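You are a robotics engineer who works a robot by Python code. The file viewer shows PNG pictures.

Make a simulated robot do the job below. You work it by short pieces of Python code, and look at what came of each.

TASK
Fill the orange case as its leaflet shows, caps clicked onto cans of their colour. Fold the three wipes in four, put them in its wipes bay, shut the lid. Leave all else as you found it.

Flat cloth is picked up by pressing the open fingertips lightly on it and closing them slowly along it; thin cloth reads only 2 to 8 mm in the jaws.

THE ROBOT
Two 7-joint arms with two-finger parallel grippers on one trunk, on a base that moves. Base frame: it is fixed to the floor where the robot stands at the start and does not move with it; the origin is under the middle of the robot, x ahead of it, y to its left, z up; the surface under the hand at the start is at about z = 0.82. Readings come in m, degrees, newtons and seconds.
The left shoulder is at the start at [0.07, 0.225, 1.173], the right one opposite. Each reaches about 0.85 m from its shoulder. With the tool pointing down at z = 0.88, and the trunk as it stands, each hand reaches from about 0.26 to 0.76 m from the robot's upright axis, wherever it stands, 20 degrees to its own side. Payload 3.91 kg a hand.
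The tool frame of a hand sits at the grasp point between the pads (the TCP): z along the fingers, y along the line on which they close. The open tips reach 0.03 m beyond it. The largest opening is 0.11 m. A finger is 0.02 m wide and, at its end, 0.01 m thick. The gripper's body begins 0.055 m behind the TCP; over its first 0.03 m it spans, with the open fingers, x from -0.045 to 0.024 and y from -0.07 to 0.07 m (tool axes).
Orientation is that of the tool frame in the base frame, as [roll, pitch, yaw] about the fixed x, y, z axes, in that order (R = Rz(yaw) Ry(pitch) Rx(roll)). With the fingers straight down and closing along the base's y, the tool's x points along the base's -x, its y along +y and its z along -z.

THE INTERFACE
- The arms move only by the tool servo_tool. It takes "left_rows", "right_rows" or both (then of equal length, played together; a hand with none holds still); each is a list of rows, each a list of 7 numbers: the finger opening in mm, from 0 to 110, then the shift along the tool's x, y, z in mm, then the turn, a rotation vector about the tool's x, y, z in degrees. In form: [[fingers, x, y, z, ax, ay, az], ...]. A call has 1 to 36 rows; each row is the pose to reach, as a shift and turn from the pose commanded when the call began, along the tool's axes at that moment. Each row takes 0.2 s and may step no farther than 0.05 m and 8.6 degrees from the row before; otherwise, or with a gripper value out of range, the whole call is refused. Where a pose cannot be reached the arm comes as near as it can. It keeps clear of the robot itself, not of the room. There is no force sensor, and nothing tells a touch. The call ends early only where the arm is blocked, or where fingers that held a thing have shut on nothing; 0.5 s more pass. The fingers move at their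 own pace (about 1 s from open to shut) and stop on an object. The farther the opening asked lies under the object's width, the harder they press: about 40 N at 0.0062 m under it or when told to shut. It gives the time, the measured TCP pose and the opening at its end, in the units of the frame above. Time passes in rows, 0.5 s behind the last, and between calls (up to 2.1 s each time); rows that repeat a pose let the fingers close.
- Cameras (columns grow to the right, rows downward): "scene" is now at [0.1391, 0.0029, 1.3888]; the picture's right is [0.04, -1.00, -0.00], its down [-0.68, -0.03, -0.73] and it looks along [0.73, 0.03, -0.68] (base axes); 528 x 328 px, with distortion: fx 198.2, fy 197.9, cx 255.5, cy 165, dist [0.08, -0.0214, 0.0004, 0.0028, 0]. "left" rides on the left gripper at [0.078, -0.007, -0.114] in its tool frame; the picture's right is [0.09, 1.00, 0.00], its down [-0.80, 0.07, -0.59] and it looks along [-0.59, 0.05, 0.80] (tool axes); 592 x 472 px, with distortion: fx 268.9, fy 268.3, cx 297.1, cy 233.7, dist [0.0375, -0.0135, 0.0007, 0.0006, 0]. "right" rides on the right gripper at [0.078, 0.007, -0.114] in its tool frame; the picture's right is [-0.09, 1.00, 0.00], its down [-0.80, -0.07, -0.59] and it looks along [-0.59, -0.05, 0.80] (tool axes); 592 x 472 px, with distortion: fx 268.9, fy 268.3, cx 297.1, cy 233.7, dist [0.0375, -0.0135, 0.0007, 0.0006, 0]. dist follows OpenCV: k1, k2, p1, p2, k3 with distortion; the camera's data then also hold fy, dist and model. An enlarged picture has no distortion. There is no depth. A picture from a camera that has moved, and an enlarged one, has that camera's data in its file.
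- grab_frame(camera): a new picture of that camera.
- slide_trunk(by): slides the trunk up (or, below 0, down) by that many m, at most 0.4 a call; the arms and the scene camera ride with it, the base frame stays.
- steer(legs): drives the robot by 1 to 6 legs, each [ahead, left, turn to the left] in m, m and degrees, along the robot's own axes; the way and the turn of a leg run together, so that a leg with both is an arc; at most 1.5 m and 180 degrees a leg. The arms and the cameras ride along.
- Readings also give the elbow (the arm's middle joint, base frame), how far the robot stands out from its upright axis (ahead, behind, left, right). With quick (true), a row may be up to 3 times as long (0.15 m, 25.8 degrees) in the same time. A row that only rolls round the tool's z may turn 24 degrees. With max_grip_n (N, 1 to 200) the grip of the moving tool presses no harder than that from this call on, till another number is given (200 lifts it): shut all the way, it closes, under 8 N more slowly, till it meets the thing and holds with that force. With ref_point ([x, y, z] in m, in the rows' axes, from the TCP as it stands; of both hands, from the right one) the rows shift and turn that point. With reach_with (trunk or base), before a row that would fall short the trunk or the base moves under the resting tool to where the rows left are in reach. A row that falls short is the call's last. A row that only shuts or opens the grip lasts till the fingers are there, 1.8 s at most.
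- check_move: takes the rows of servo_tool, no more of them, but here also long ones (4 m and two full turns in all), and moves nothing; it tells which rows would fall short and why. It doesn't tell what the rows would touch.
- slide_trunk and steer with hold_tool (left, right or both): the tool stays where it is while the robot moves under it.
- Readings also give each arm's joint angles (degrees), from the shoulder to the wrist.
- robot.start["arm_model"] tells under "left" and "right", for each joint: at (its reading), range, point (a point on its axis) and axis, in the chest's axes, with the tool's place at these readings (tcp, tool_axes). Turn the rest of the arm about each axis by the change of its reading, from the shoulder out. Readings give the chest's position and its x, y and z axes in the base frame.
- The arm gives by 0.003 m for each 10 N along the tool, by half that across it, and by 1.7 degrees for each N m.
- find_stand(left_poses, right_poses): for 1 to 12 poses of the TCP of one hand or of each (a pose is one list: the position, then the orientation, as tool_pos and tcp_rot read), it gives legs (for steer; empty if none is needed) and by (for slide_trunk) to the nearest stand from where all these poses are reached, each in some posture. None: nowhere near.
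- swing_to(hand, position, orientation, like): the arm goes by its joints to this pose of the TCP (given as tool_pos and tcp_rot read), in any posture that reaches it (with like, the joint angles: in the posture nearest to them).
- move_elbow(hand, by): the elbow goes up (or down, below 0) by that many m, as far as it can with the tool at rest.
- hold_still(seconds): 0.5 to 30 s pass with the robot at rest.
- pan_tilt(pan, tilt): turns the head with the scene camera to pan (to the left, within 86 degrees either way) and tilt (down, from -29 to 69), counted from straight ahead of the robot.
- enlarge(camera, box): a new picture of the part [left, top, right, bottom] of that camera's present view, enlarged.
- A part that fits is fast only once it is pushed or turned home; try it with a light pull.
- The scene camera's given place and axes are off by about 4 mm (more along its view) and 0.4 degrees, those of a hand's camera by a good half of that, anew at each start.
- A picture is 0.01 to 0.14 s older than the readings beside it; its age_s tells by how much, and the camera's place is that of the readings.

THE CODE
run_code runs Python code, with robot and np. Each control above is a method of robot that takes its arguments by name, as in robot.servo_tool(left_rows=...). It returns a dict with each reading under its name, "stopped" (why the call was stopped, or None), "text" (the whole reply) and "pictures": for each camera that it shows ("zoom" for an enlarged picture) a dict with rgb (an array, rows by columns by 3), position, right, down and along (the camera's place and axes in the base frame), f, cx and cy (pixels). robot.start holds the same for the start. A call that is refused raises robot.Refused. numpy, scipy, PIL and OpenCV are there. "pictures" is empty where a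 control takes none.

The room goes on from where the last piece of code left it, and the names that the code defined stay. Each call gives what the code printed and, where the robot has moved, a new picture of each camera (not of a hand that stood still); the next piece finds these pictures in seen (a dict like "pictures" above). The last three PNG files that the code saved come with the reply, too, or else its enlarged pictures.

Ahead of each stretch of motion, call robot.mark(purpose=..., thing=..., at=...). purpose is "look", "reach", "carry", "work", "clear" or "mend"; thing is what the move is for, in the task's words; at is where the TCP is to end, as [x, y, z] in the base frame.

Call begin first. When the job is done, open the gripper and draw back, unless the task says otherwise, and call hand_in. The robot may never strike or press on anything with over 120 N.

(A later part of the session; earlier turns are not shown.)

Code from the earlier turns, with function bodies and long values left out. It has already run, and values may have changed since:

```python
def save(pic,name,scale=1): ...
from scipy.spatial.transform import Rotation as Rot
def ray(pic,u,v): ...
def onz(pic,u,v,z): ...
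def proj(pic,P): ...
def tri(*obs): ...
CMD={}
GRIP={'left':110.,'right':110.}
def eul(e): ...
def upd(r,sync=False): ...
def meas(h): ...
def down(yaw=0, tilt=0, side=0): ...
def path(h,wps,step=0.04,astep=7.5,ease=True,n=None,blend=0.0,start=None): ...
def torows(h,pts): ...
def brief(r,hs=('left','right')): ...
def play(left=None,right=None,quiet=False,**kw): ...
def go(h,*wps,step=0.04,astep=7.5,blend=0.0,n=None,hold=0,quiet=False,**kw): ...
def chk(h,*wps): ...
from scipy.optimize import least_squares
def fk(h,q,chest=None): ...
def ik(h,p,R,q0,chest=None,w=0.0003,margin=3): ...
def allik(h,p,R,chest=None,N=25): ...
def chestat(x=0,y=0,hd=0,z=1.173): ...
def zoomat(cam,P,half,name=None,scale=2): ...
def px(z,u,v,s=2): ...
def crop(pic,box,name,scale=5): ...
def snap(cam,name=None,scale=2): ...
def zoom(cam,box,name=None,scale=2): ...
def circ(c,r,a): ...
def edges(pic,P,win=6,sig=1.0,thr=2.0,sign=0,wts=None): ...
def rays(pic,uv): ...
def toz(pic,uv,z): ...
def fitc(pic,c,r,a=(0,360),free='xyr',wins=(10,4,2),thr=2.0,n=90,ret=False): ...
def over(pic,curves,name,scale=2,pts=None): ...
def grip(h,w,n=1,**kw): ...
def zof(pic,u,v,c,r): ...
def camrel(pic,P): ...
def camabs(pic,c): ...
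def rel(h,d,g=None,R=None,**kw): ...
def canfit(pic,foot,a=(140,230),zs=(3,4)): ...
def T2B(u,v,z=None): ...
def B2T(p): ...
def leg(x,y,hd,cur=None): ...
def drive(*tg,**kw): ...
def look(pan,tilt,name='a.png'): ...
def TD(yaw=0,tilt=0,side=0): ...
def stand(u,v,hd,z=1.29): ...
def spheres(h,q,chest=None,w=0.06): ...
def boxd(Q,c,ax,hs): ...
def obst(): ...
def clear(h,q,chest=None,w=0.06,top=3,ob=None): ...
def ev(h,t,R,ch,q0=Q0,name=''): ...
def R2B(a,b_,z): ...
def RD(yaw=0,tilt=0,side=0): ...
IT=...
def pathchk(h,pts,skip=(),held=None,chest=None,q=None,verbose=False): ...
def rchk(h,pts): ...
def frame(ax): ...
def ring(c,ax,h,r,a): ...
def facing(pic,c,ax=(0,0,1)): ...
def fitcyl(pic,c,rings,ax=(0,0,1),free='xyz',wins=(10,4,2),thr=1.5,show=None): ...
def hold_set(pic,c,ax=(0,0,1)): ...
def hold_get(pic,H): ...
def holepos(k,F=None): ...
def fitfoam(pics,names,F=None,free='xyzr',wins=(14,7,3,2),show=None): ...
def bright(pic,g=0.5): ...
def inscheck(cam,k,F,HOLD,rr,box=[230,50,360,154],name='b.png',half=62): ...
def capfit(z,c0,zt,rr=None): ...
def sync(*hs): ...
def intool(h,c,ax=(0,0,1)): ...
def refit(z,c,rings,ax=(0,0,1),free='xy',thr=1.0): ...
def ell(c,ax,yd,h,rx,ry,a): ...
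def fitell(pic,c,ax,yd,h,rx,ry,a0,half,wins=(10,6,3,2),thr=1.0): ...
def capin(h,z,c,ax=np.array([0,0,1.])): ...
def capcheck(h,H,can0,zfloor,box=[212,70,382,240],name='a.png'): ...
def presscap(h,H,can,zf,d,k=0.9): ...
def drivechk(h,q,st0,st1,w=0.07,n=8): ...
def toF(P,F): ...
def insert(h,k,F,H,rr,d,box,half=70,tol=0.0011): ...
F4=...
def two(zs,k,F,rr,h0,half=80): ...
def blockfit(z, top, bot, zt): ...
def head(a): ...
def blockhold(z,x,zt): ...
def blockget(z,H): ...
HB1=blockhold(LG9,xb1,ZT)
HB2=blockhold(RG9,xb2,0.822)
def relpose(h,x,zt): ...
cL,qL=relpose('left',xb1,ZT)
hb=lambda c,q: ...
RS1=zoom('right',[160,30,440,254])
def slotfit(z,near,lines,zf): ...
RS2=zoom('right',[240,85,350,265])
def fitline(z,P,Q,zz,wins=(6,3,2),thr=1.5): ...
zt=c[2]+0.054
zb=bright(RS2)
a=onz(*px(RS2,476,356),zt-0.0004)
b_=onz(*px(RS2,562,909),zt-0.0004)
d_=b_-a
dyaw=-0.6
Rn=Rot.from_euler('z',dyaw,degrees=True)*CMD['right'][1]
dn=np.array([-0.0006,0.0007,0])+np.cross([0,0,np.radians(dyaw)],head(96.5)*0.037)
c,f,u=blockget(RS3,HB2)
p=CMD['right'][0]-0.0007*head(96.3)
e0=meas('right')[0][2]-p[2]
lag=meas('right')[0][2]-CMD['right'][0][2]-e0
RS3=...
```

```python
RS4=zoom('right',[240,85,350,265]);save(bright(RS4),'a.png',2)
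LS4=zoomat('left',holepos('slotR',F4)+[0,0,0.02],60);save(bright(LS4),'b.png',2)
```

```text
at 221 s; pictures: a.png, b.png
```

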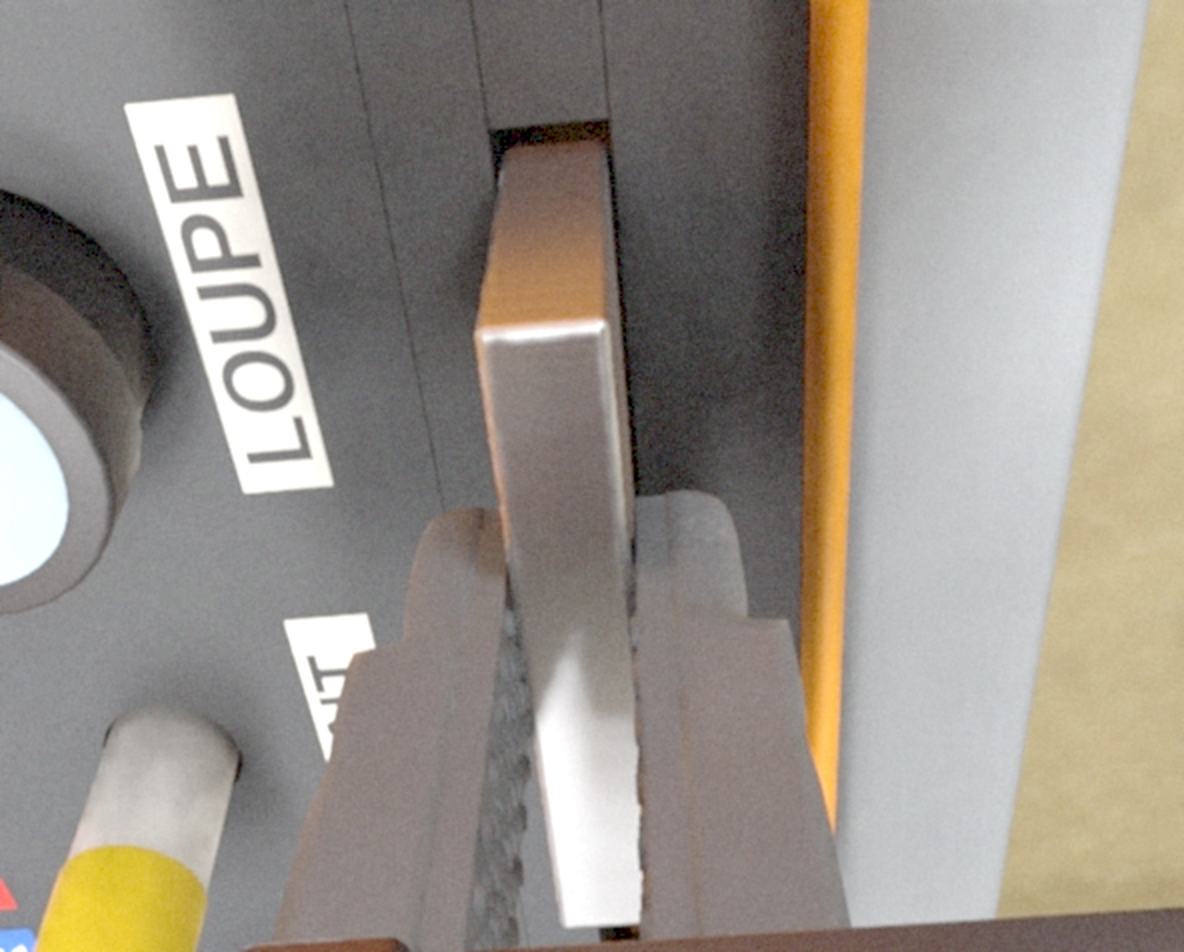

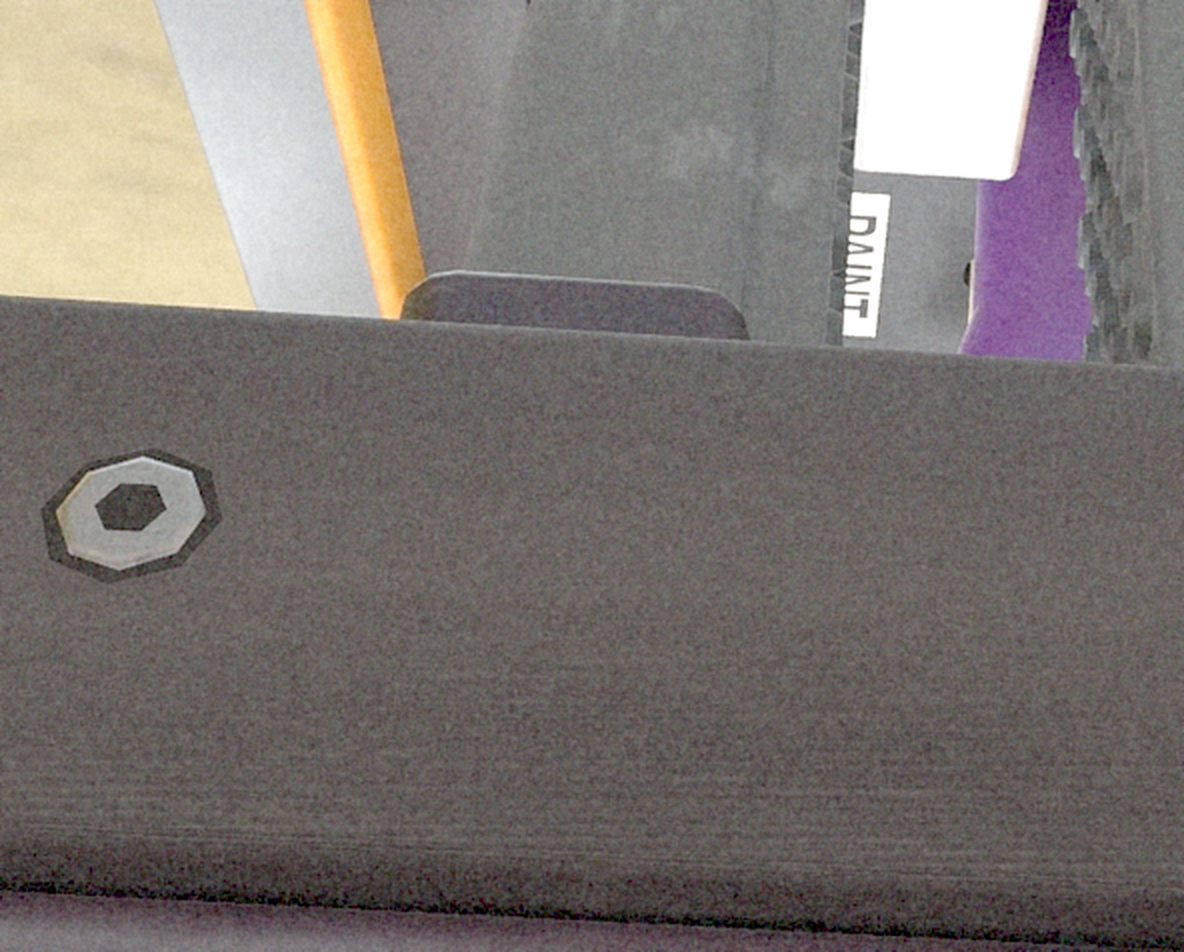

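```python
def planar(z,H,rows,rows0=None,z0=None):
    c,f,u=blockget(z,H)
    def pts(x):
        th=np.radians(x[2]);f2=f*np.cos(th)+u*np.sin(th);u2=-f*np.sin(th)+u*np.cos(th);c2=c+f*x[0]/1000+u*x[1]/1000
        return np.array([c2-f2*0.037,c2-f2*0.037+u2*0.054,c2+f2*0.037+u2*0.054]),c2,f2,u2
    base=(proj(z,pts([0,0,0])[0])[:,1]+0.5)*2-0.5
    s=least_squares(lambda x:(proj(z,pts(x)[0])[:,1]+0.5)*2-0.5-base-(np.array(rows)-np.array(rows0)),[0,0,0])
    return (s.x,)+pts(s.x)[1:]
x,c2,f2,u2=planar(RS4,HB2,[142,331,927],[118,352,909]);print(x,c2,f2)
sc,sa=slotfit(RS4,[(491,129),(610,120)],[((600,0),(634,480)),((346,0),(443,508)),((126,104),(244,492))],0.8548)
hv=head(sa)
for nm,P in(('near',c2-f2*0.0375),('far',c2+f2*0.0375)): print(nm,'along',(P-sc)@hv,'z',P[2]-0.8548,'lat',(P-sc)@head(sa+90))
```

```text
[3.2129 1.0491 4.4948] [0.4581 0.0038 0.8544] [-0.0977  0.9918  0.083 ]
slot [0.458  0.0021 0.8548] w 0.013370671961752031 ang [95.83 96.18 96.17]
near along -0.035692965719334176 z -0.0035132669962659735 lat 1.7431565758319695e-05
far along 0.039046113599290534 z 0.0027147946180253735 lat -0.0005497453634521267
at 221 s; pictures: none, as the robot has not moved
```

```python
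robot.mark(purpose='mend',thing='right test block',at=list(CMD['right'][0]))
p=CMD['right'][0]
r=go('right',(p+[0,0,0.0055]-0.001*hv,),(p+[0,0,0.0055]-0.0038*hv,),n=3)
RS4=zoom('right',[240,85,350,265]);save(bright(RS4),'a.png',2)
```

```text
t=221.8 stopped=None
  right: [0.4568, -0.0059, 0.9184] [179.6, 7.9, -83.6] w=0.0115 cmd=[ 0.4567 -0.0065  0.9186] q=[78.7, 1.7, -111.8, 107.0, -64.1, -20.5, 113.9]
at 222 s; pictures: scene, a.png
```

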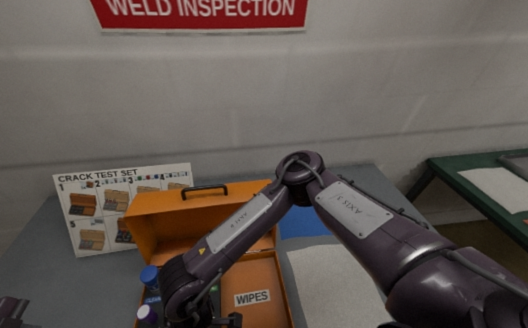

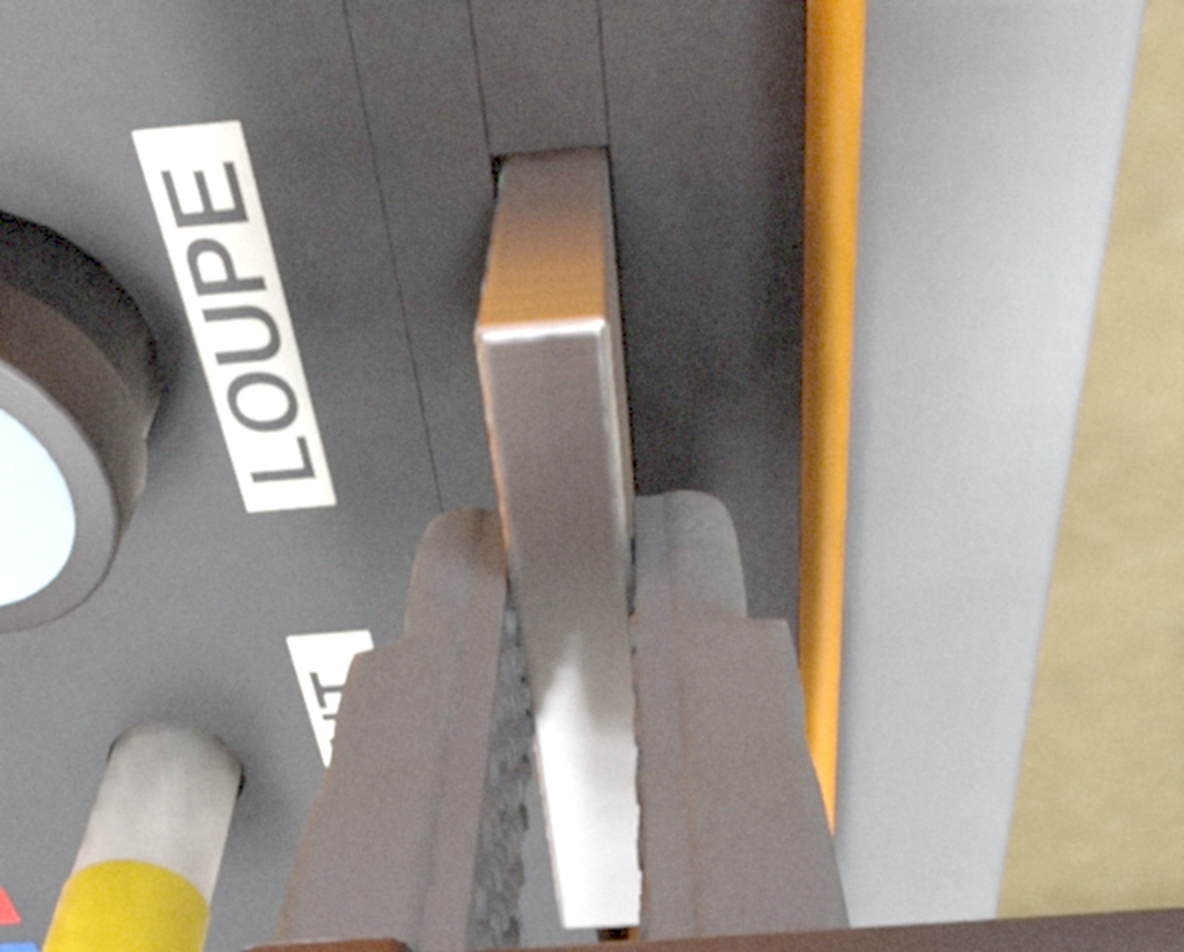

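```python
p,R=CMD['right'];piv=sc-0.0384*hv;piv[2]=0.8548
Q=Rot.from_rotvec(head(sa+90)*np.radians(4.5));print(Q.apply(f2))
p2=piv+Q.apply(p-piv)+T2B(0.0003,0,0)+0.0003*hv+[0,0,-0.001]
e0=meas('right')[0][2]-p[2]
r=go('right',(p2,Q*R),n=4)
lag=meas('right')[0][2]-CMD['right'][0][2]-e0;print('lag',lag)
RS4=zoom('right',[240,85,350,265]);save(bright(RS4),'a.png',2)
```

```text
[-0.098   0.9952  0.0046]
t=222.9 stopped=None
  right: [0.4565, -0.0011, 0.9153] [179.5, 3.6, -83.5] w=0.0115 cmd=[ 0.4565 -0.0013  0.915 ] q=[78.5, -2.4, -111.4, 102.5, -68.2, -17.1, 115.2]
lag 0.0004495236373146527
at 223 s; pictures: scene, right, a.png
```

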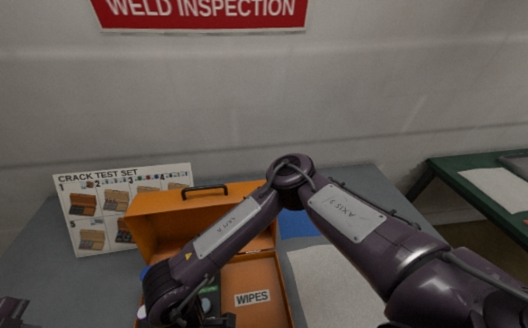

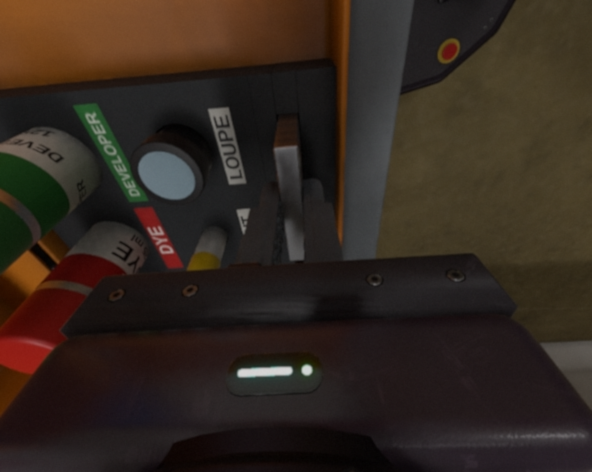

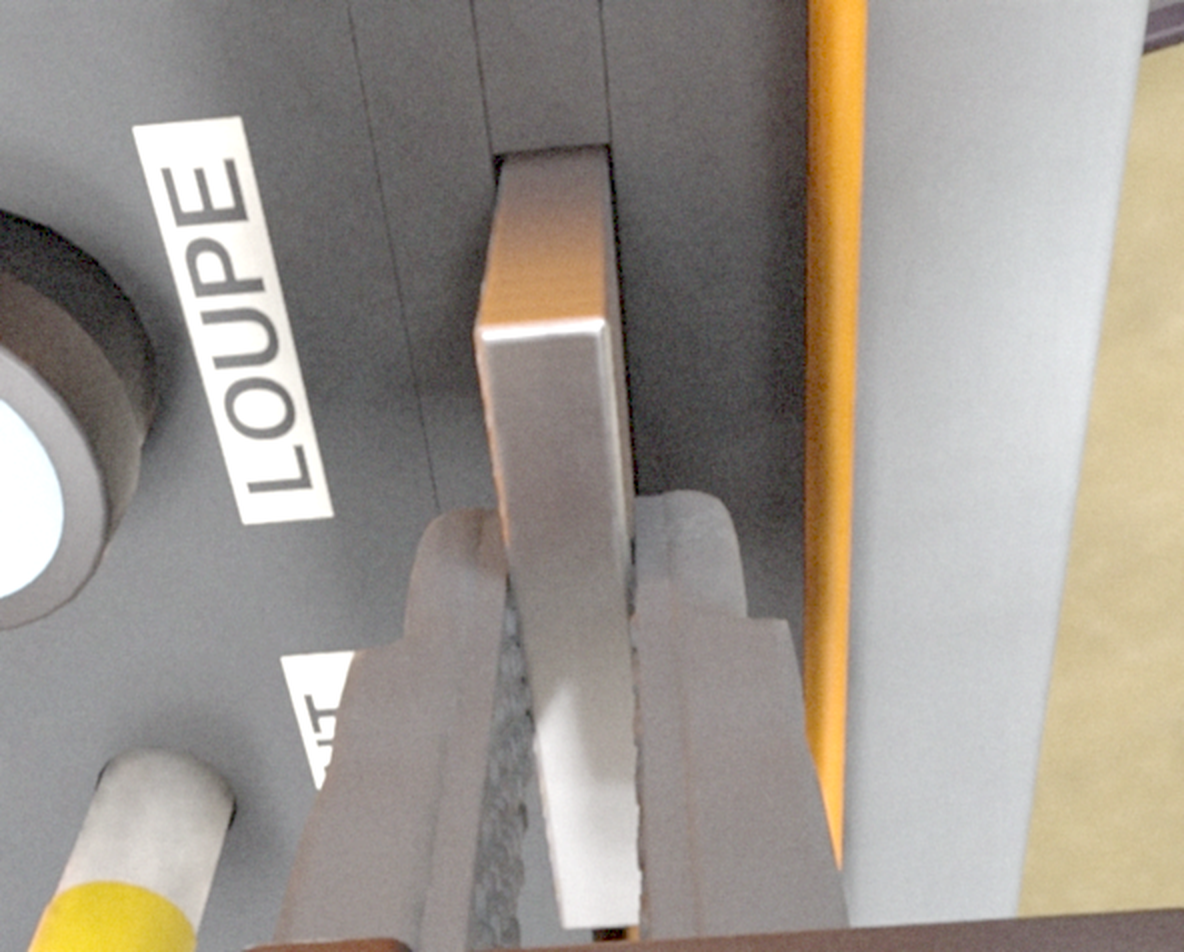

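```python
robot.mark(purpose='carry',thing='right test block',at=list(CMD['right'][0]-[0,0,0.024]))
r=rel('right',np.array([0,0,-0.008])+0.0003*hv,step=0.004)
lag=meas('right')[0][2]-CMD['right'][0][2]-e0;print('lag',lag)
if lag<0.0015:
    r=rel('right',[0,0,-0.017],step=0.007);lag=meas('right')[0][2]-CMD['right'][0][2]-e0;print('lag',lag)
RS4=zoom('right',[240,85,350,265]);save(bright(RS4),'a.png',2)
```

```text
t=224.1 stopped=None
  right: [0.4571, -0.0007, 0.9071] [179.6, 3.7, -83.5] w=0.0115 cmd=[ 0.4565 -0.001   0.907 ] q=[77.6, -2.6, -112.2, 101.4, -67.2, -17.7, 114.2]
lag 0.00024952363731467475
t=225.0 stopped=None
  right: [0.4571, -0.0003, 0.8905] [179.5, 3.7, -83.6] w=0.0115 cmd=[ 0.4565 -0.001   0.89  ] q=[75.9, -3.0, -113.9, 99.1, -65.4, -18.7, 112.3]
lag 0.0006495236373146307
at 225 s; pictures: scene, right, a.png
```

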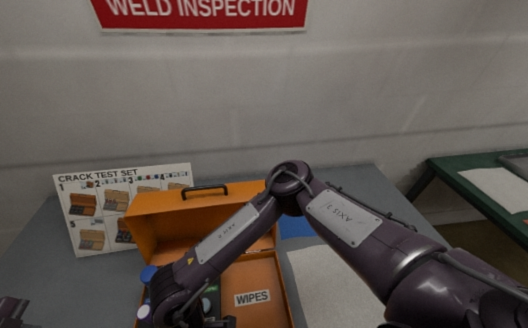

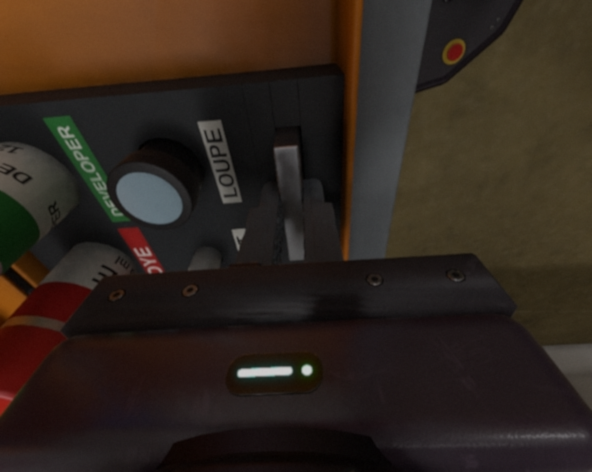

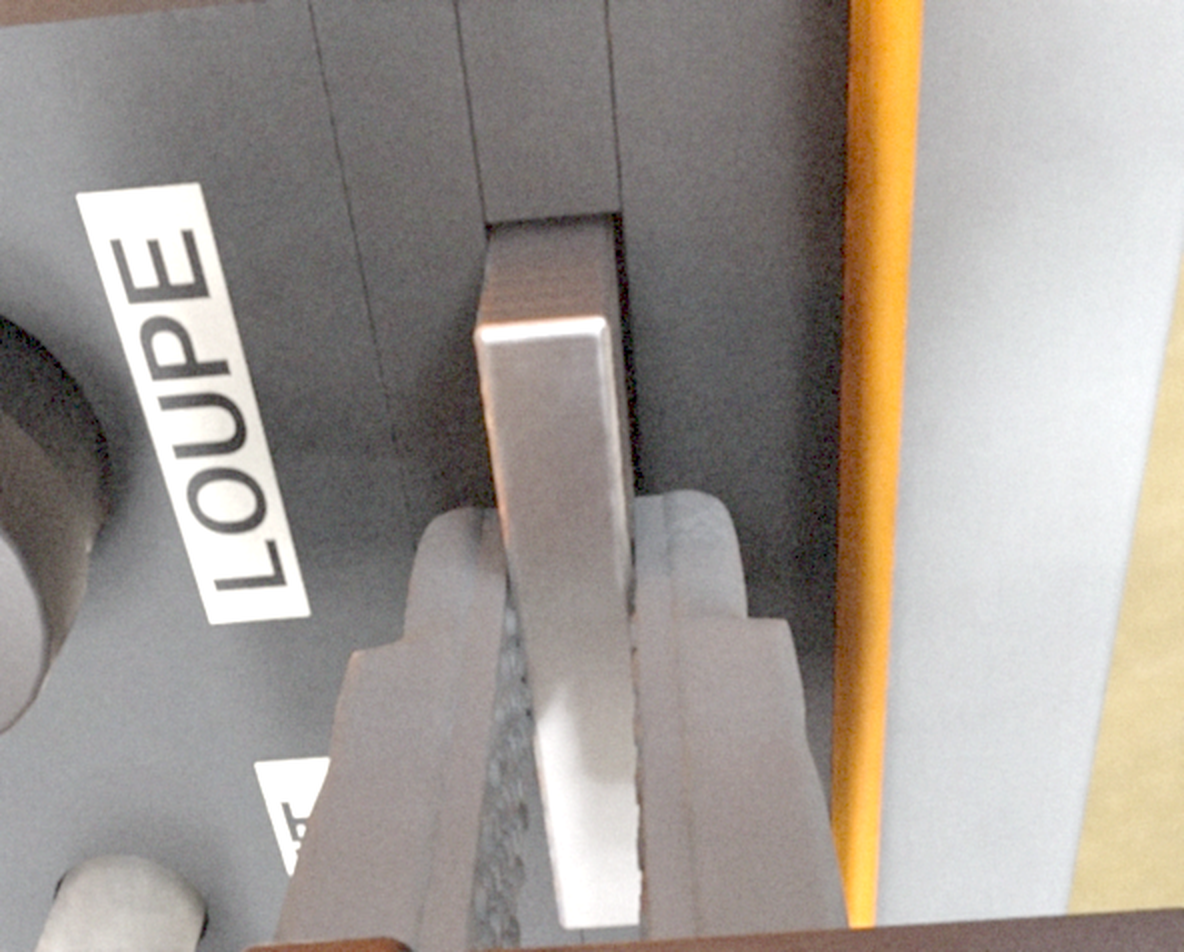

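```python
robot.mark(purpose='clear',thing='right test block',at=list(T2B(0.52,-0.42,1.02)))
r=grip('right',24,quiet=True)
IT['blockR']=(0.4555,-0.054,0.02,0.881)
p,R=CMD['right']
ptsR=path('right',[(p+[0,0,0.06],None,26),(T2B(0.49,-0.2,0.99),TD(70,3),35),(T2B(0.55,-0.42,1.02),TD(30,0),45)],blend=0.7,step=0.045)
sync('left')
hL=F4[3]-90;Rlev=Rot.from_euler('z',hL,degrees=True)*qL
Qd=Rot.from_rotvec(head(hL+90)*np.radians(-3.0));print(Qd.apply(head(hL)))
RdL=Qd*Rlev
scL=holepos('slotL',F4)+T2B(0.0025,0,0)
hovL=scL+0.002*head(hL)+[0,0,0.013]-RdL.apply(cL)
ptsL=path('left',[(hovL+[0,0,0.04]+T2B(0,0.03,0),RdL),(hovL+[0,0,0.015],RdL),(hovL,RdL)],blend=0.7,step=0.035)
pathchk('left',ptsL,held=hb(cL,qL));pathchk('right',ptsR[2:]);rchk('right',ptsR)
wait=[(CMD['left'][0],CMD['left'][1],GRIP['left'])]*7
robot.mark(purpose='carry',thing='left test block',at=list(hovL-[0,0,0.04]))
r=play(left=wait+ptsL,right=ptsR)
LS1=zoom('left',[190,70,410,275]);save(bright(LS1),'a.png',2)
```

```text
[ 0.1118 -0.9923  0.0523]
n 8 short 0.0 q_end [  92.   69. -128.  124.  -45.   -1.   35.] [(0.032, 'lamp', 'finger', 7), (0.044, 'blockR', 'held', 7), (0.049, 'paint', 'held', 7), (0.067, 'bluecan', 'body', 7), (0.086, 'loupe', 'held', 7)]
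n 10 short 0.0 q_end [  96.   83. -109.  137.  -80.   -9.  124.] [(0.049, 'loupe', 'finger', 0), (0.052, 'blockR', 'finger', 0), (0.084, 'paint', 'finger', 0), (0.086, 'greencan', 'body', 0), (0.094, 'lidR', 'body', 6)]
every row is in reach
t=230.0 stopped=None
  left: [0.4479, 0.1193, 0.9319] [179.8, 22.7, 95.8] w=0.0115 cmd=[0.4472 0.1192 0.9323] q=[85.9, 71.8, -122.0, 124.7, -46.7, -1.9, 32.7]
  right: [0.5965, -0.3526, 1.0195] [-180.0, 0.0, -143.0] w=0.0453 cmd=[ 0.5959 -0.3519  1.02  ] q=[99.4, 83.0, -112.9, 137.3, -79.8, -9.2, 124.5]
at 230 s; pictures: scene, right, left, a.png
```

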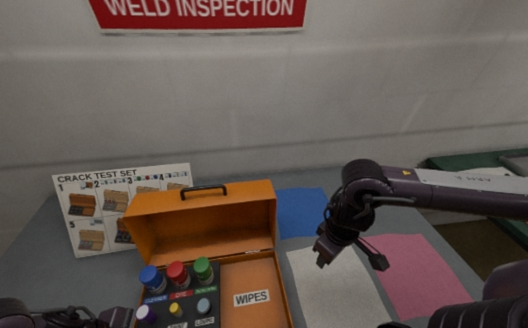

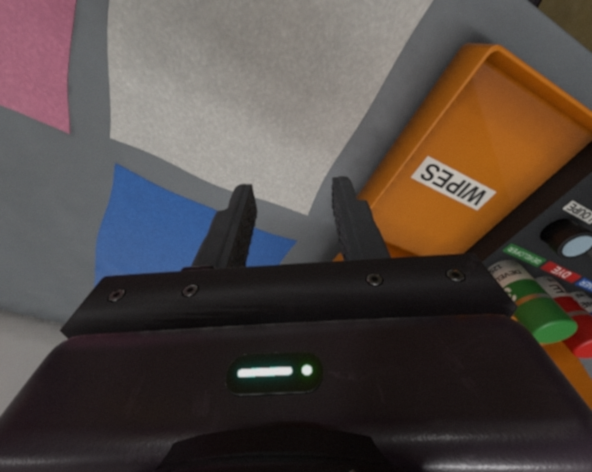

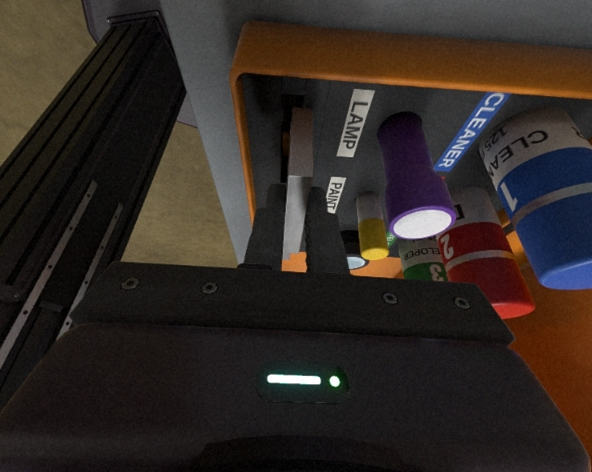

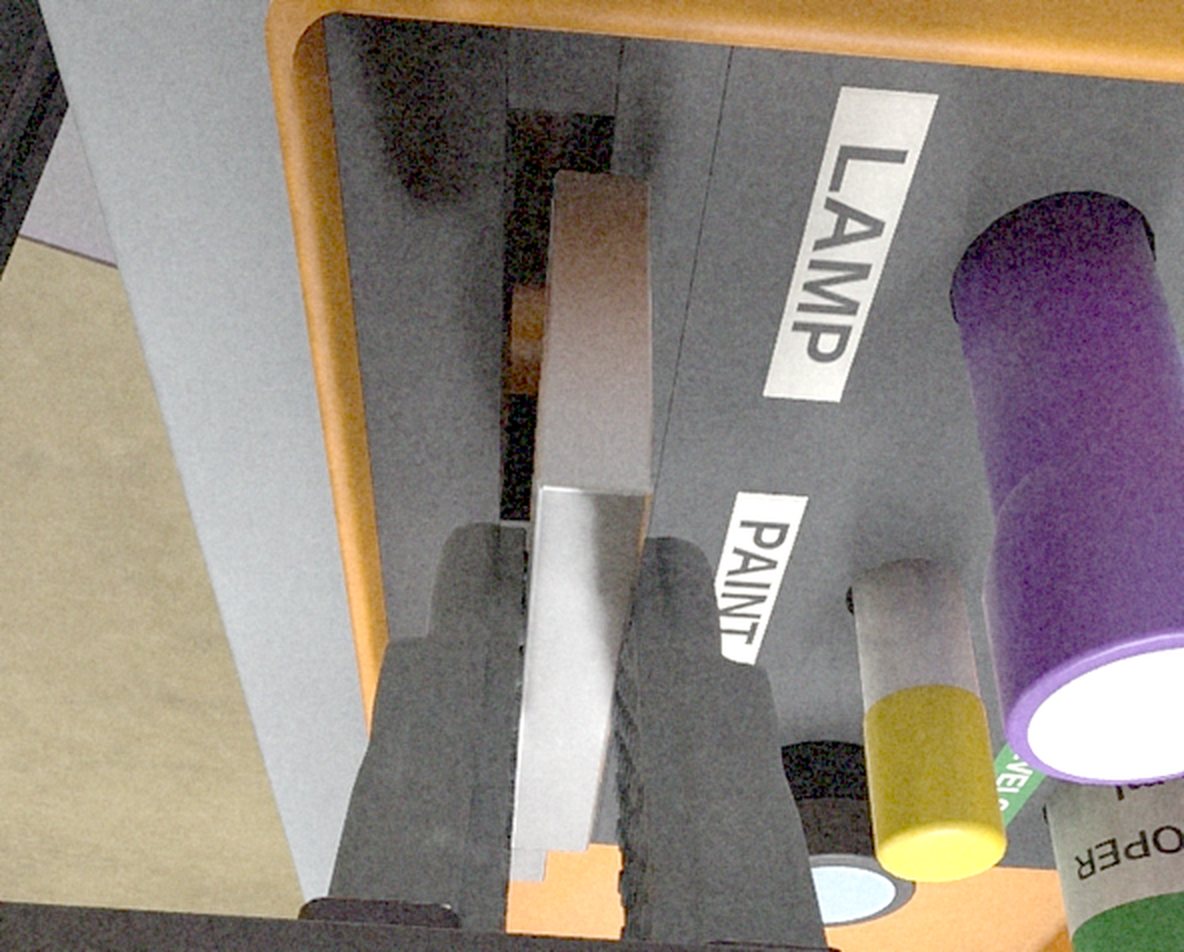

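```python
import inspect
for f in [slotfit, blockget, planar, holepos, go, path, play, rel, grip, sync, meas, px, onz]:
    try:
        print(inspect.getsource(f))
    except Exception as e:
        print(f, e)
print(HB1, cL, qL, hb)
print(F4)
```

```text
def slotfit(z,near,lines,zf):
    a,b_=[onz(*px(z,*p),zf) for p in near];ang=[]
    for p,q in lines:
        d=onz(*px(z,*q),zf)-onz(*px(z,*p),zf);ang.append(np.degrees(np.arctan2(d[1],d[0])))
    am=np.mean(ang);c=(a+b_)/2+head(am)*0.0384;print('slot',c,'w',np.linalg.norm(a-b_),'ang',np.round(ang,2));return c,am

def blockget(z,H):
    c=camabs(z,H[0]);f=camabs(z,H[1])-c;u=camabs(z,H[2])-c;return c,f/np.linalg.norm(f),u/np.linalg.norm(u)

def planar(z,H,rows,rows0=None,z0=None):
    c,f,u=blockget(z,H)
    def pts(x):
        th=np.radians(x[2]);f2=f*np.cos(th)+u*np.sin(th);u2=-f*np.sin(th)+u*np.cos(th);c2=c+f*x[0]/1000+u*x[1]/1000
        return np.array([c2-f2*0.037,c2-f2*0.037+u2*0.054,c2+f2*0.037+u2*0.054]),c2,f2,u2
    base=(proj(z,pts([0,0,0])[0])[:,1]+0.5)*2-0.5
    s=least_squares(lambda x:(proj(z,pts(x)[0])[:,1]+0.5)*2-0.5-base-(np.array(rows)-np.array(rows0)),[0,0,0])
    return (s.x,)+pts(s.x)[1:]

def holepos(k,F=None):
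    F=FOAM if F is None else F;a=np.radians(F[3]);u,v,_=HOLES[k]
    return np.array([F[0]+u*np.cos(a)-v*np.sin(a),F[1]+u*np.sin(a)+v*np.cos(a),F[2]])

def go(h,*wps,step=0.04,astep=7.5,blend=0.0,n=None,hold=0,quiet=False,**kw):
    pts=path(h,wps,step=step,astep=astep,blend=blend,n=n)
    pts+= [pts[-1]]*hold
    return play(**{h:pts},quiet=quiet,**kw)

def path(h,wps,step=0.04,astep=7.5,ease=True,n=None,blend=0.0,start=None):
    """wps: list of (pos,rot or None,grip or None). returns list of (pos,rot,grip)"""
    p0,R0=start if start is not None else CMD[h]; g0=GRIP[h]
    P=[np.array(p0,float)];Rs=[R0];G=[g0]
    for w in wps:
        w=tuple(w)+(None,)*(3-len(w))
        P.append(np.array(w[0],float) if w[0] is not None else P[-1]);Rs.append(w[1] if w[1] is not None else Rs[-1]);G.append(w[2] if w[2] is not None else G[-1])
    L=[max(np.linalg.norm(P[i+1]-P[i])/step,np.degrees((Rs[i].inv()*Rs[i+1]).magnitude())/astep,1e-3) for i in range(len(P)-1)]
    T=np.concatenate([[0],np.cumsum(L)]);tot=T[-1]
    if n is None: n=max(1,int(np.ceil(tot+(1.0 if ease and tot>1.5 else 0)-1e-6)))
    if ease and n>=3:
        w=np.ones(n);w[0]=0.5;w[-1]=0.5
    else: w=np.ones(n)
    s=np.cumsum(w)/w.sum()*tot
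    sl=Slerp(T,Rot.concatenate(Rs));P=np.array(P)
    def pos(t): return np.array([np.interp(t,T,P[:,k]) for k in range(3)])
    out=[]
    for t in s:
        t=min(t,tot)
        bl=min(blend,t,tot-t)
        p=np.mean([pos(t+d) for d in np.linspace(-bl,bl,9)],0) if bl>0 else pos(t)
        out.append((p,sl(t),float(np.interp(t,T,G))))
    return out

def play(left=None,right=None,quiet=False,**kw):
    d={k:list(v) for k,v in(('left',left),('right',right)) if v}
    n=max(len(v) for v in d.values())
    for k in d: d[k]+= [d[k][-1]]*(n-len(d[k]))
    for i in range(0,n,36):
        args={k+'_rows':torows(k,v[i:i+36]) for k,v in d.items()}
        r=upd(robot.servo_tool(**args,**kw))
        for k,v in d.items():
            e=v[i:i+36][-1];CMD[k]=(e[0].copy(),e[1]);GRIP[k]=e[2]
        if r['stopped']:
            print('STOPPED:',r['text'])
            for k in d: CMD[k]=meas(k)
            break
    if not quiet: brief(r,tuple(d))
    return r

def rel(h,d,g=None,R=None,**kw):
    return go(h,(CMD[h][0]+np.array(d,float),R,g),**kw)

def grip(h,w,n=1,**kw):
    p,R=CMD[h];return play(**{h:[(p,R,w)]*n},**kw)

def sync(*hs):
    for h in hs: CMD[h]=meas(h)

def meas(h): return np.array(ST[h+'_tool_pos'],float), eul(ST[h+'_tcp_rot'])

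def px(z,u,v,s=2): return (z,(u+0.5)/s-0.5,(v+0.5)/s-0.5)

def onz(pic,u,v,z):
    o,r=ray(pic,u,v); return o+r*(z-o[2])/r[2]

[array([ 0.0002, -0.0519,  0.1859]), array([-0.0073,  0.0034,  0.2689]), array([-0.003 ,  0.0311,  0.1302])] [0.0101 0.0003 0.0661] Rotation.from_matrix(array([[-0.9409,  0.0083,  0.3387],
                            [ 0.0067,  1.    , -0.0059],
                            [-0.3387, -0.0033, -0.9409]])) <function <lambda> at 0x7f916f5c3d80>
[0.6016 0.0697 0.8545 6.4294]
at 230 s; pictures: none, as the robot has not moved
```

```python
sc,sa=slotfit(LS1,[(507,110),(615,115)],[((507,110),(500,519)),((733,45),(657,485)),((842,87),(764,396))],0.8545)
c,f,u=blockget(LS1,HB1)
print('block foot',c,'f',f,'u',u, 'head',np.degrees(np.arctan2(f[1],f[0])))
print('slot model',holepos('slotL',F4))
d=c-sc; print('along',d@head(sa),'lateral',d@head(sa+90))
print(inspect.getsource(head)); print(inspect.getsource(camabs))
z=zoom('left',[190,70,410,275],'LS1b')
```

```text
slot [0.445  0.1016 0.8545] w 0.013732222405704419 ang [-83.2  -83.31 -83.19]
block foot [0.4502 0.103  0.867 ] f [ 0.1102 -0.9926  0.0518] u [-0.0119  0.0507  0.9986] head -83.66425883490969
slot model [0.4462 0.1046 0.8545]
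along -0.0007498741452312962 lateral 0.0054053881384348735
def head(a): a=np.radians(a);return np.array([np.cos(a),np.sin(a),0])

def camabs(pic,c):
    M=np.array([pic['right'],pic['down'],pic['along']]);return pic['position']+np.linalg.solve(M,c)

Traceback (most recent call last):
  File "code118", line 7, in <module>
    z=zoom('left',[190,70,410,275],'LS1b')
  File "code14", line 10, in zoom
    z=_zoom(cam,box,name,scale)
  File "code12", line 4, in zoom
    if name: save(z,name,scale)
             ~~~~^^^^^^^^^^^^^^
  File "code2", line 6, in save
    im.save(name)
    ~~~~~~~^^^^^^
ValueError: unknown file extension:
at 230 s; pictures: 374_zoom.png
```

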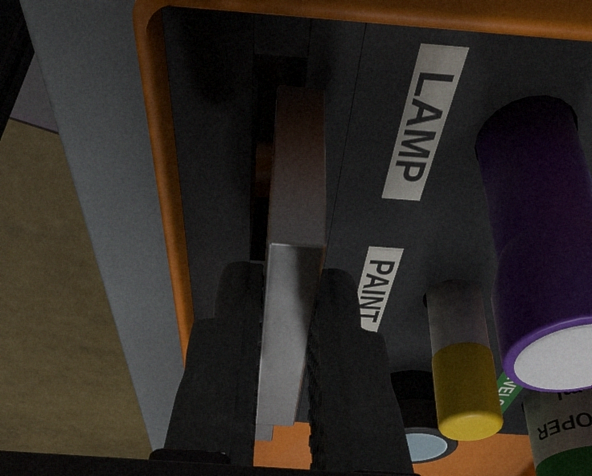

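```python
robot.mark(purpose='carry',thing='second test block into the left slot',at=[0.442,0.116,0.891])
Rz=Rot.from_euler('z',0.4,degrees=True)
RdL=Rz*CMD['left'][1]; Rlev=Rz*Rlev
p=CMD['left'][0]-head(sa+90)*0.0054+head(sa)*0.0025+np.array([0,0,-0.0065])
go('left',(p,RdL,None),n=3)
LS2=zoom('left',[190,70,410,275],'LS2.png')
c,f,u=blockget(LS2,HB1);print(c,f)
print(proj(LS2,np.array([sc-head(sa)*0.0384+head(sa+90)*k*0.0067 for k in(-1,1)]))*2+0.5)
```

```text
t=230.9 stopped=None
  left: [0.4428, 0.1157, 0.9254] [179.8, 22.7, 96.3] w=0.0115 cmd=[0.4421 0.116  0.9258] q=[84.5, 71.7, -122.4, 124.9, -45.4, -3.2, 32.7]
[0.4451 0.0993 0.8604] [ 0.1186 -0.9916  0.0512]
[[553.4784 119.6694]
 [662.3732 129.4008]]
at 231 s; pictures: scene, left, LS2.png
```

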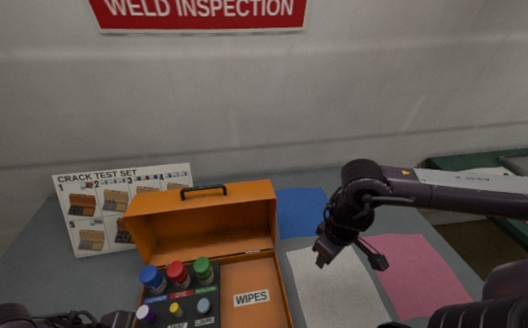

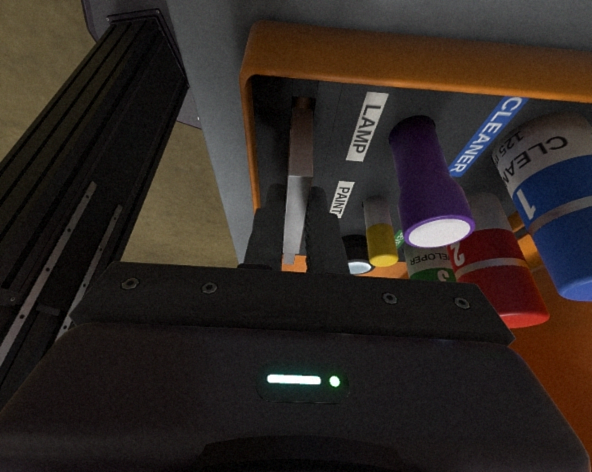

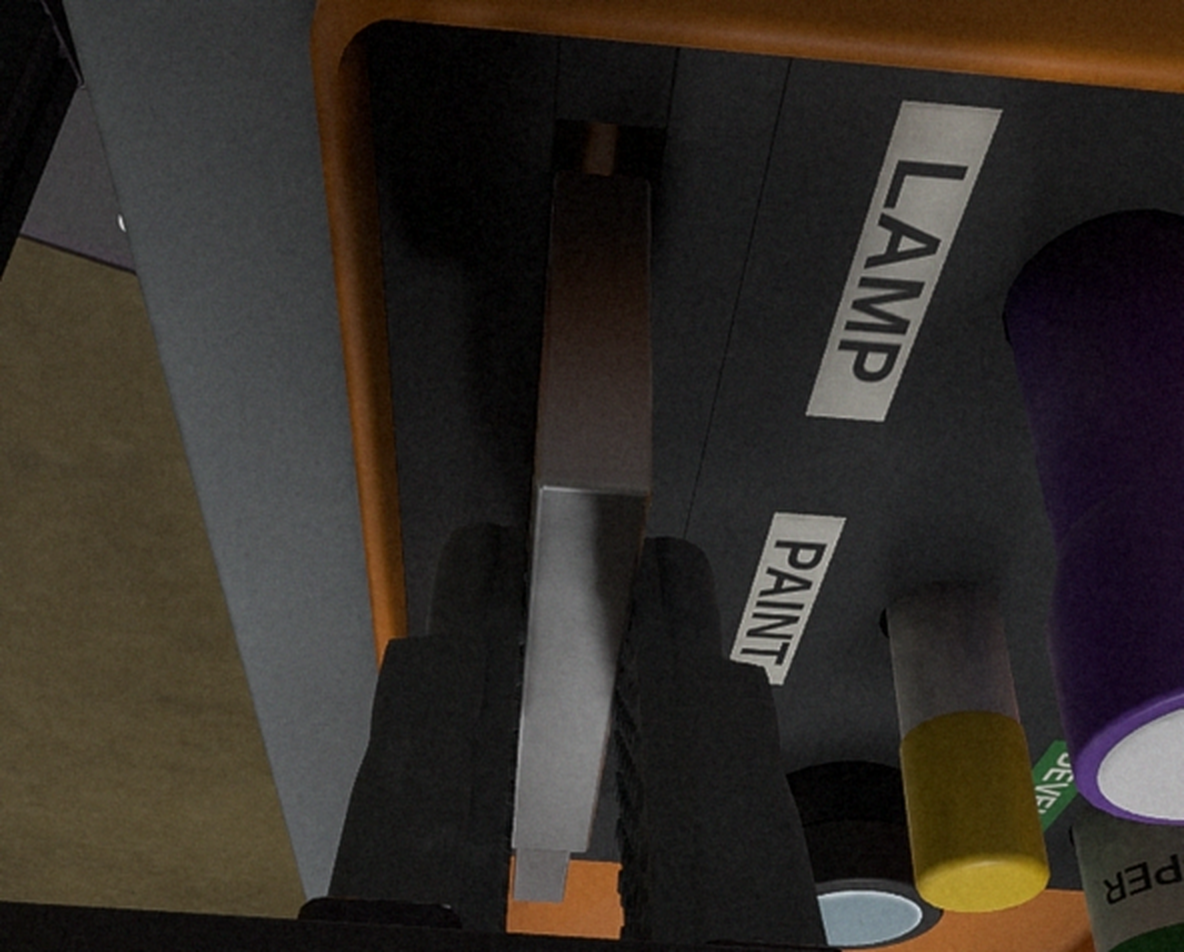

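```python
sc,sa=slotfit(LS2,[(555,119),(666,128)],[((791,58),(688,530)),((902,102),(807,414))],0.8545)
c,f,u=blockget(LS2,HB1);d=c-sc; print('along',d@head(sa),'lateral',d@head(sa+90),c[2])
lat=d@head(sa+90)
p=CMD['left'][0]-head(sa+90)*lat+np.array([0,0,-0.007])
go('left',(p,None,None),n=2)
print(meas('left')[0]-CMD['left'][0])
LS3=zoom('left',[190,70,410,275],'LS3.png')
c,f,u=blockget(LS3,HB1);d=c-sc; print('along',d@head(sa),'lateral',d@head(sa+90),c[2],f)
```

```text
slot [0.4453 0.1018 0.8545] w 0.013637273974520553 ang [-83.06 -83.08]
along 0.0024915069943063804 lateral -0.0004964822718980183 0.8604465696201439
t=231.7 stopped=None
  left: [0.4436, 0.1161, 0.9199] [179.8, 23.0, 96.1] w=0.0115 cmd=[0.4426 0.1161 0.9188] q=[83.7, 71.1, -122.6, 123.8, -44.4, -3.0, 32.0]
[0.001  0.     0.0011]
along 0.002451060337361675 lateral 0.00032745175964120344 0.8551350264798319 [ 0.1167 -0.9916  0.0557]
at 232 s; pictures: scene, left, LS3.png
```

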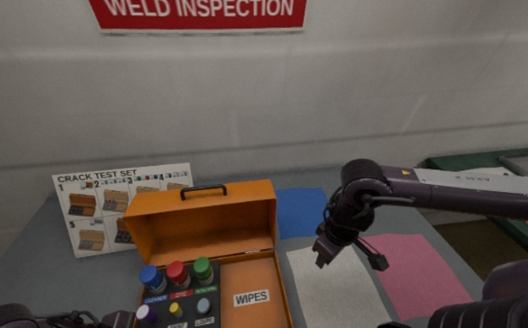

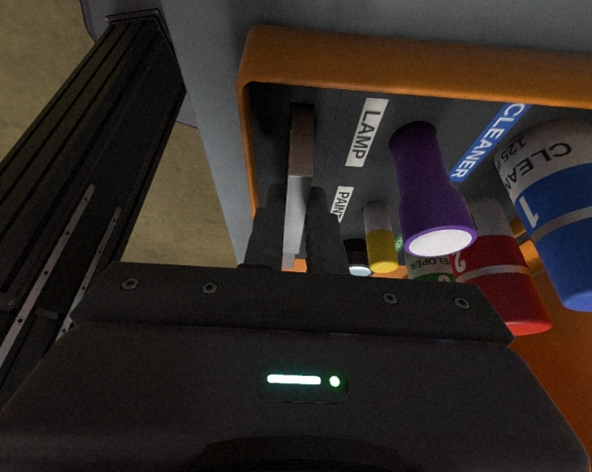

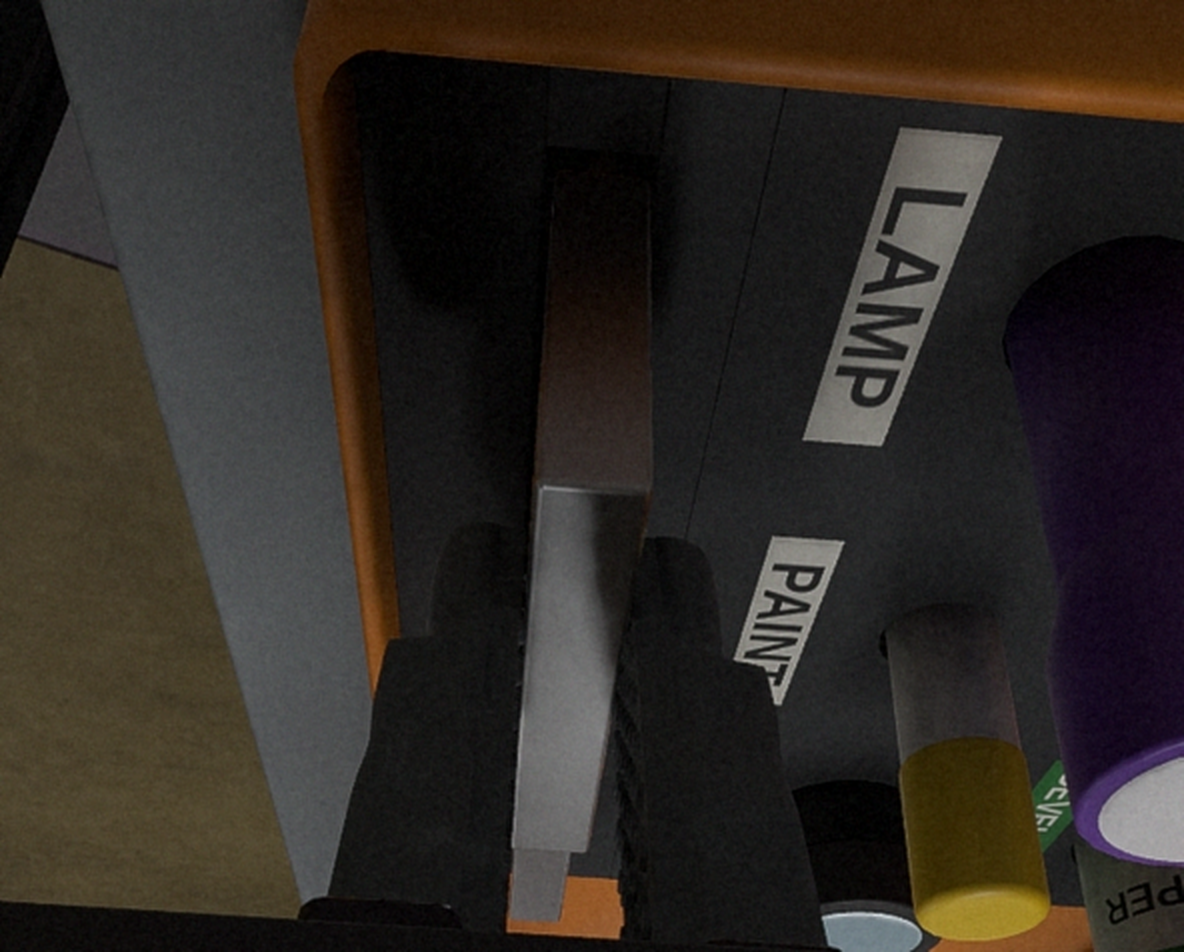

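```python
e=c-f*0.0372
p0,R0=CMD['left'];dR=Rlev*R0.inv();print(np.degrees(dR.as_rotvec()))
t1=-head(sa)*0.0027+np.array([0,0,-0.001])
p1=p0+t1
p2=e+t1+dR.apply(p0-e)+np.array([0,0,-0.001])
p3=p2+np.array([0,0,-0.004])
play(left=[(p1,R0,GRIP['left']),(p2,Rlev,GRIP['left']),(p3,Rlev,GRIP['left'])])
print(meas('left')[0]-CMD['left'][0])
LS4=zoom('left',[190,70,410,275],'LS4.png')
c,f,u=blockget(LS4,HB1);d=c-sc; print('along',d@head(sa),'lateral',d@head(sa+90),c[2],f)
```

```text
[2.9787 0.3567 0.    ]
t=232.8 stopped=None
  left: [0.4441, 0.117, 0.9159] [180.0, 20.5, 96.2] w=0.0115 cmd=[0.4427 0.1154 0.9117] q=[83.4, 69.3, -122.3, 123.8, -45.5, -5.6, 33.7]
[0.0014 0.0016 0.0042]
along -0.001205556874071999 lateral 0.0007189071061091636 0.8503843708224311 [ 0.1173 -0.993   0.0125]
at 233 s; pictures: scene, left, LS4.png
```

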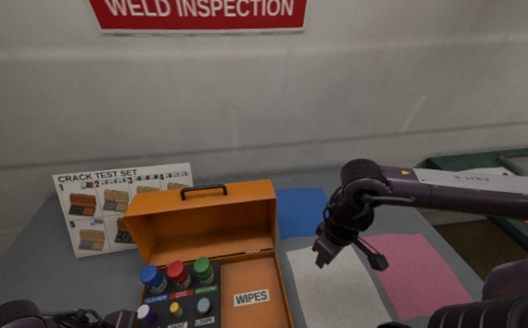

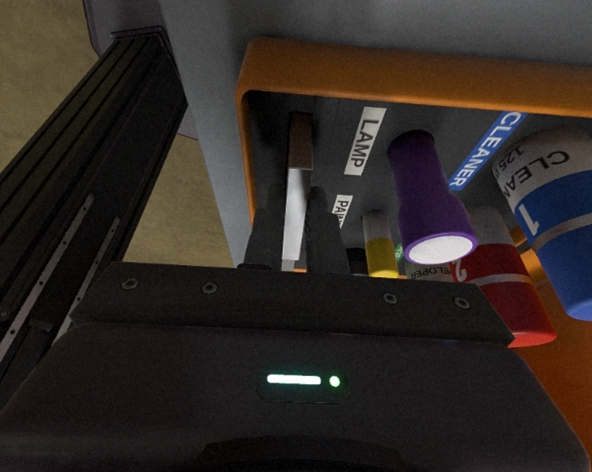

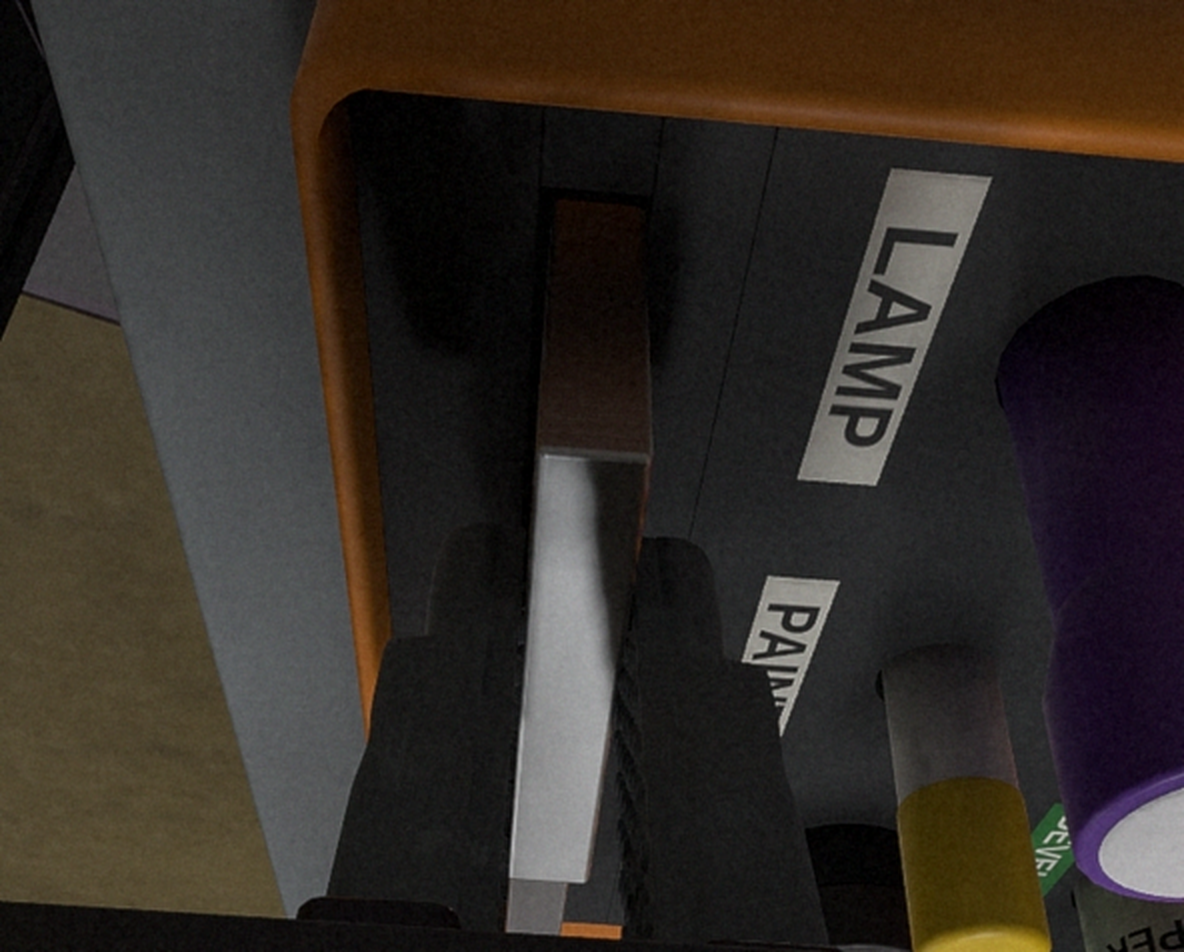

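```python
x,c2,f2,u2=planar(LS4,HB1,[203,455,882],[175,489,850])
print(x)
for nm,P in [('near bot',c2-f2*0.0372),('far bot',c2+f2*0.0372)]:
    d=P-sc;print(nm,'along',round(d@head(sa)*1000,1),'lat',round(d@head(sa+90)*1000,1),'z',round((P[2]-0.8545)*1000,1))
print('pitch',np.degrees(np.arcsin(f2[2])))
sc4,sa4=slotfit(LS4,[(540,187),(655,196)],[((777,128),(693,530)),((890,169),(798,479))],0.8545)
zz=zoom('left',[270,100,340,156],'LS4z.png')
im=bright(zz,3) if False else None
from PIL import Image
a=zz['rgb'].astype(float);a=np.clip((a/255)**0.6*1.6,0,1);Image.fromarray((a*255).astype(np.uint8)).resize((1184,944)).save('LS4zb.png')
```

```text
[5.0814 2.2229 7.506 ]
near bot along -33.0 lat 0.8 z -7.1
far bot along 40.7 lat 0.6 z 3.5
pitch 8.222580834041302
slot [0.4455 0.102  0.8545] w 0.013978917607184171 ang [-82.98 -83.06]
at 233 s; pictures: LS4z.png, LS4zb.png
```

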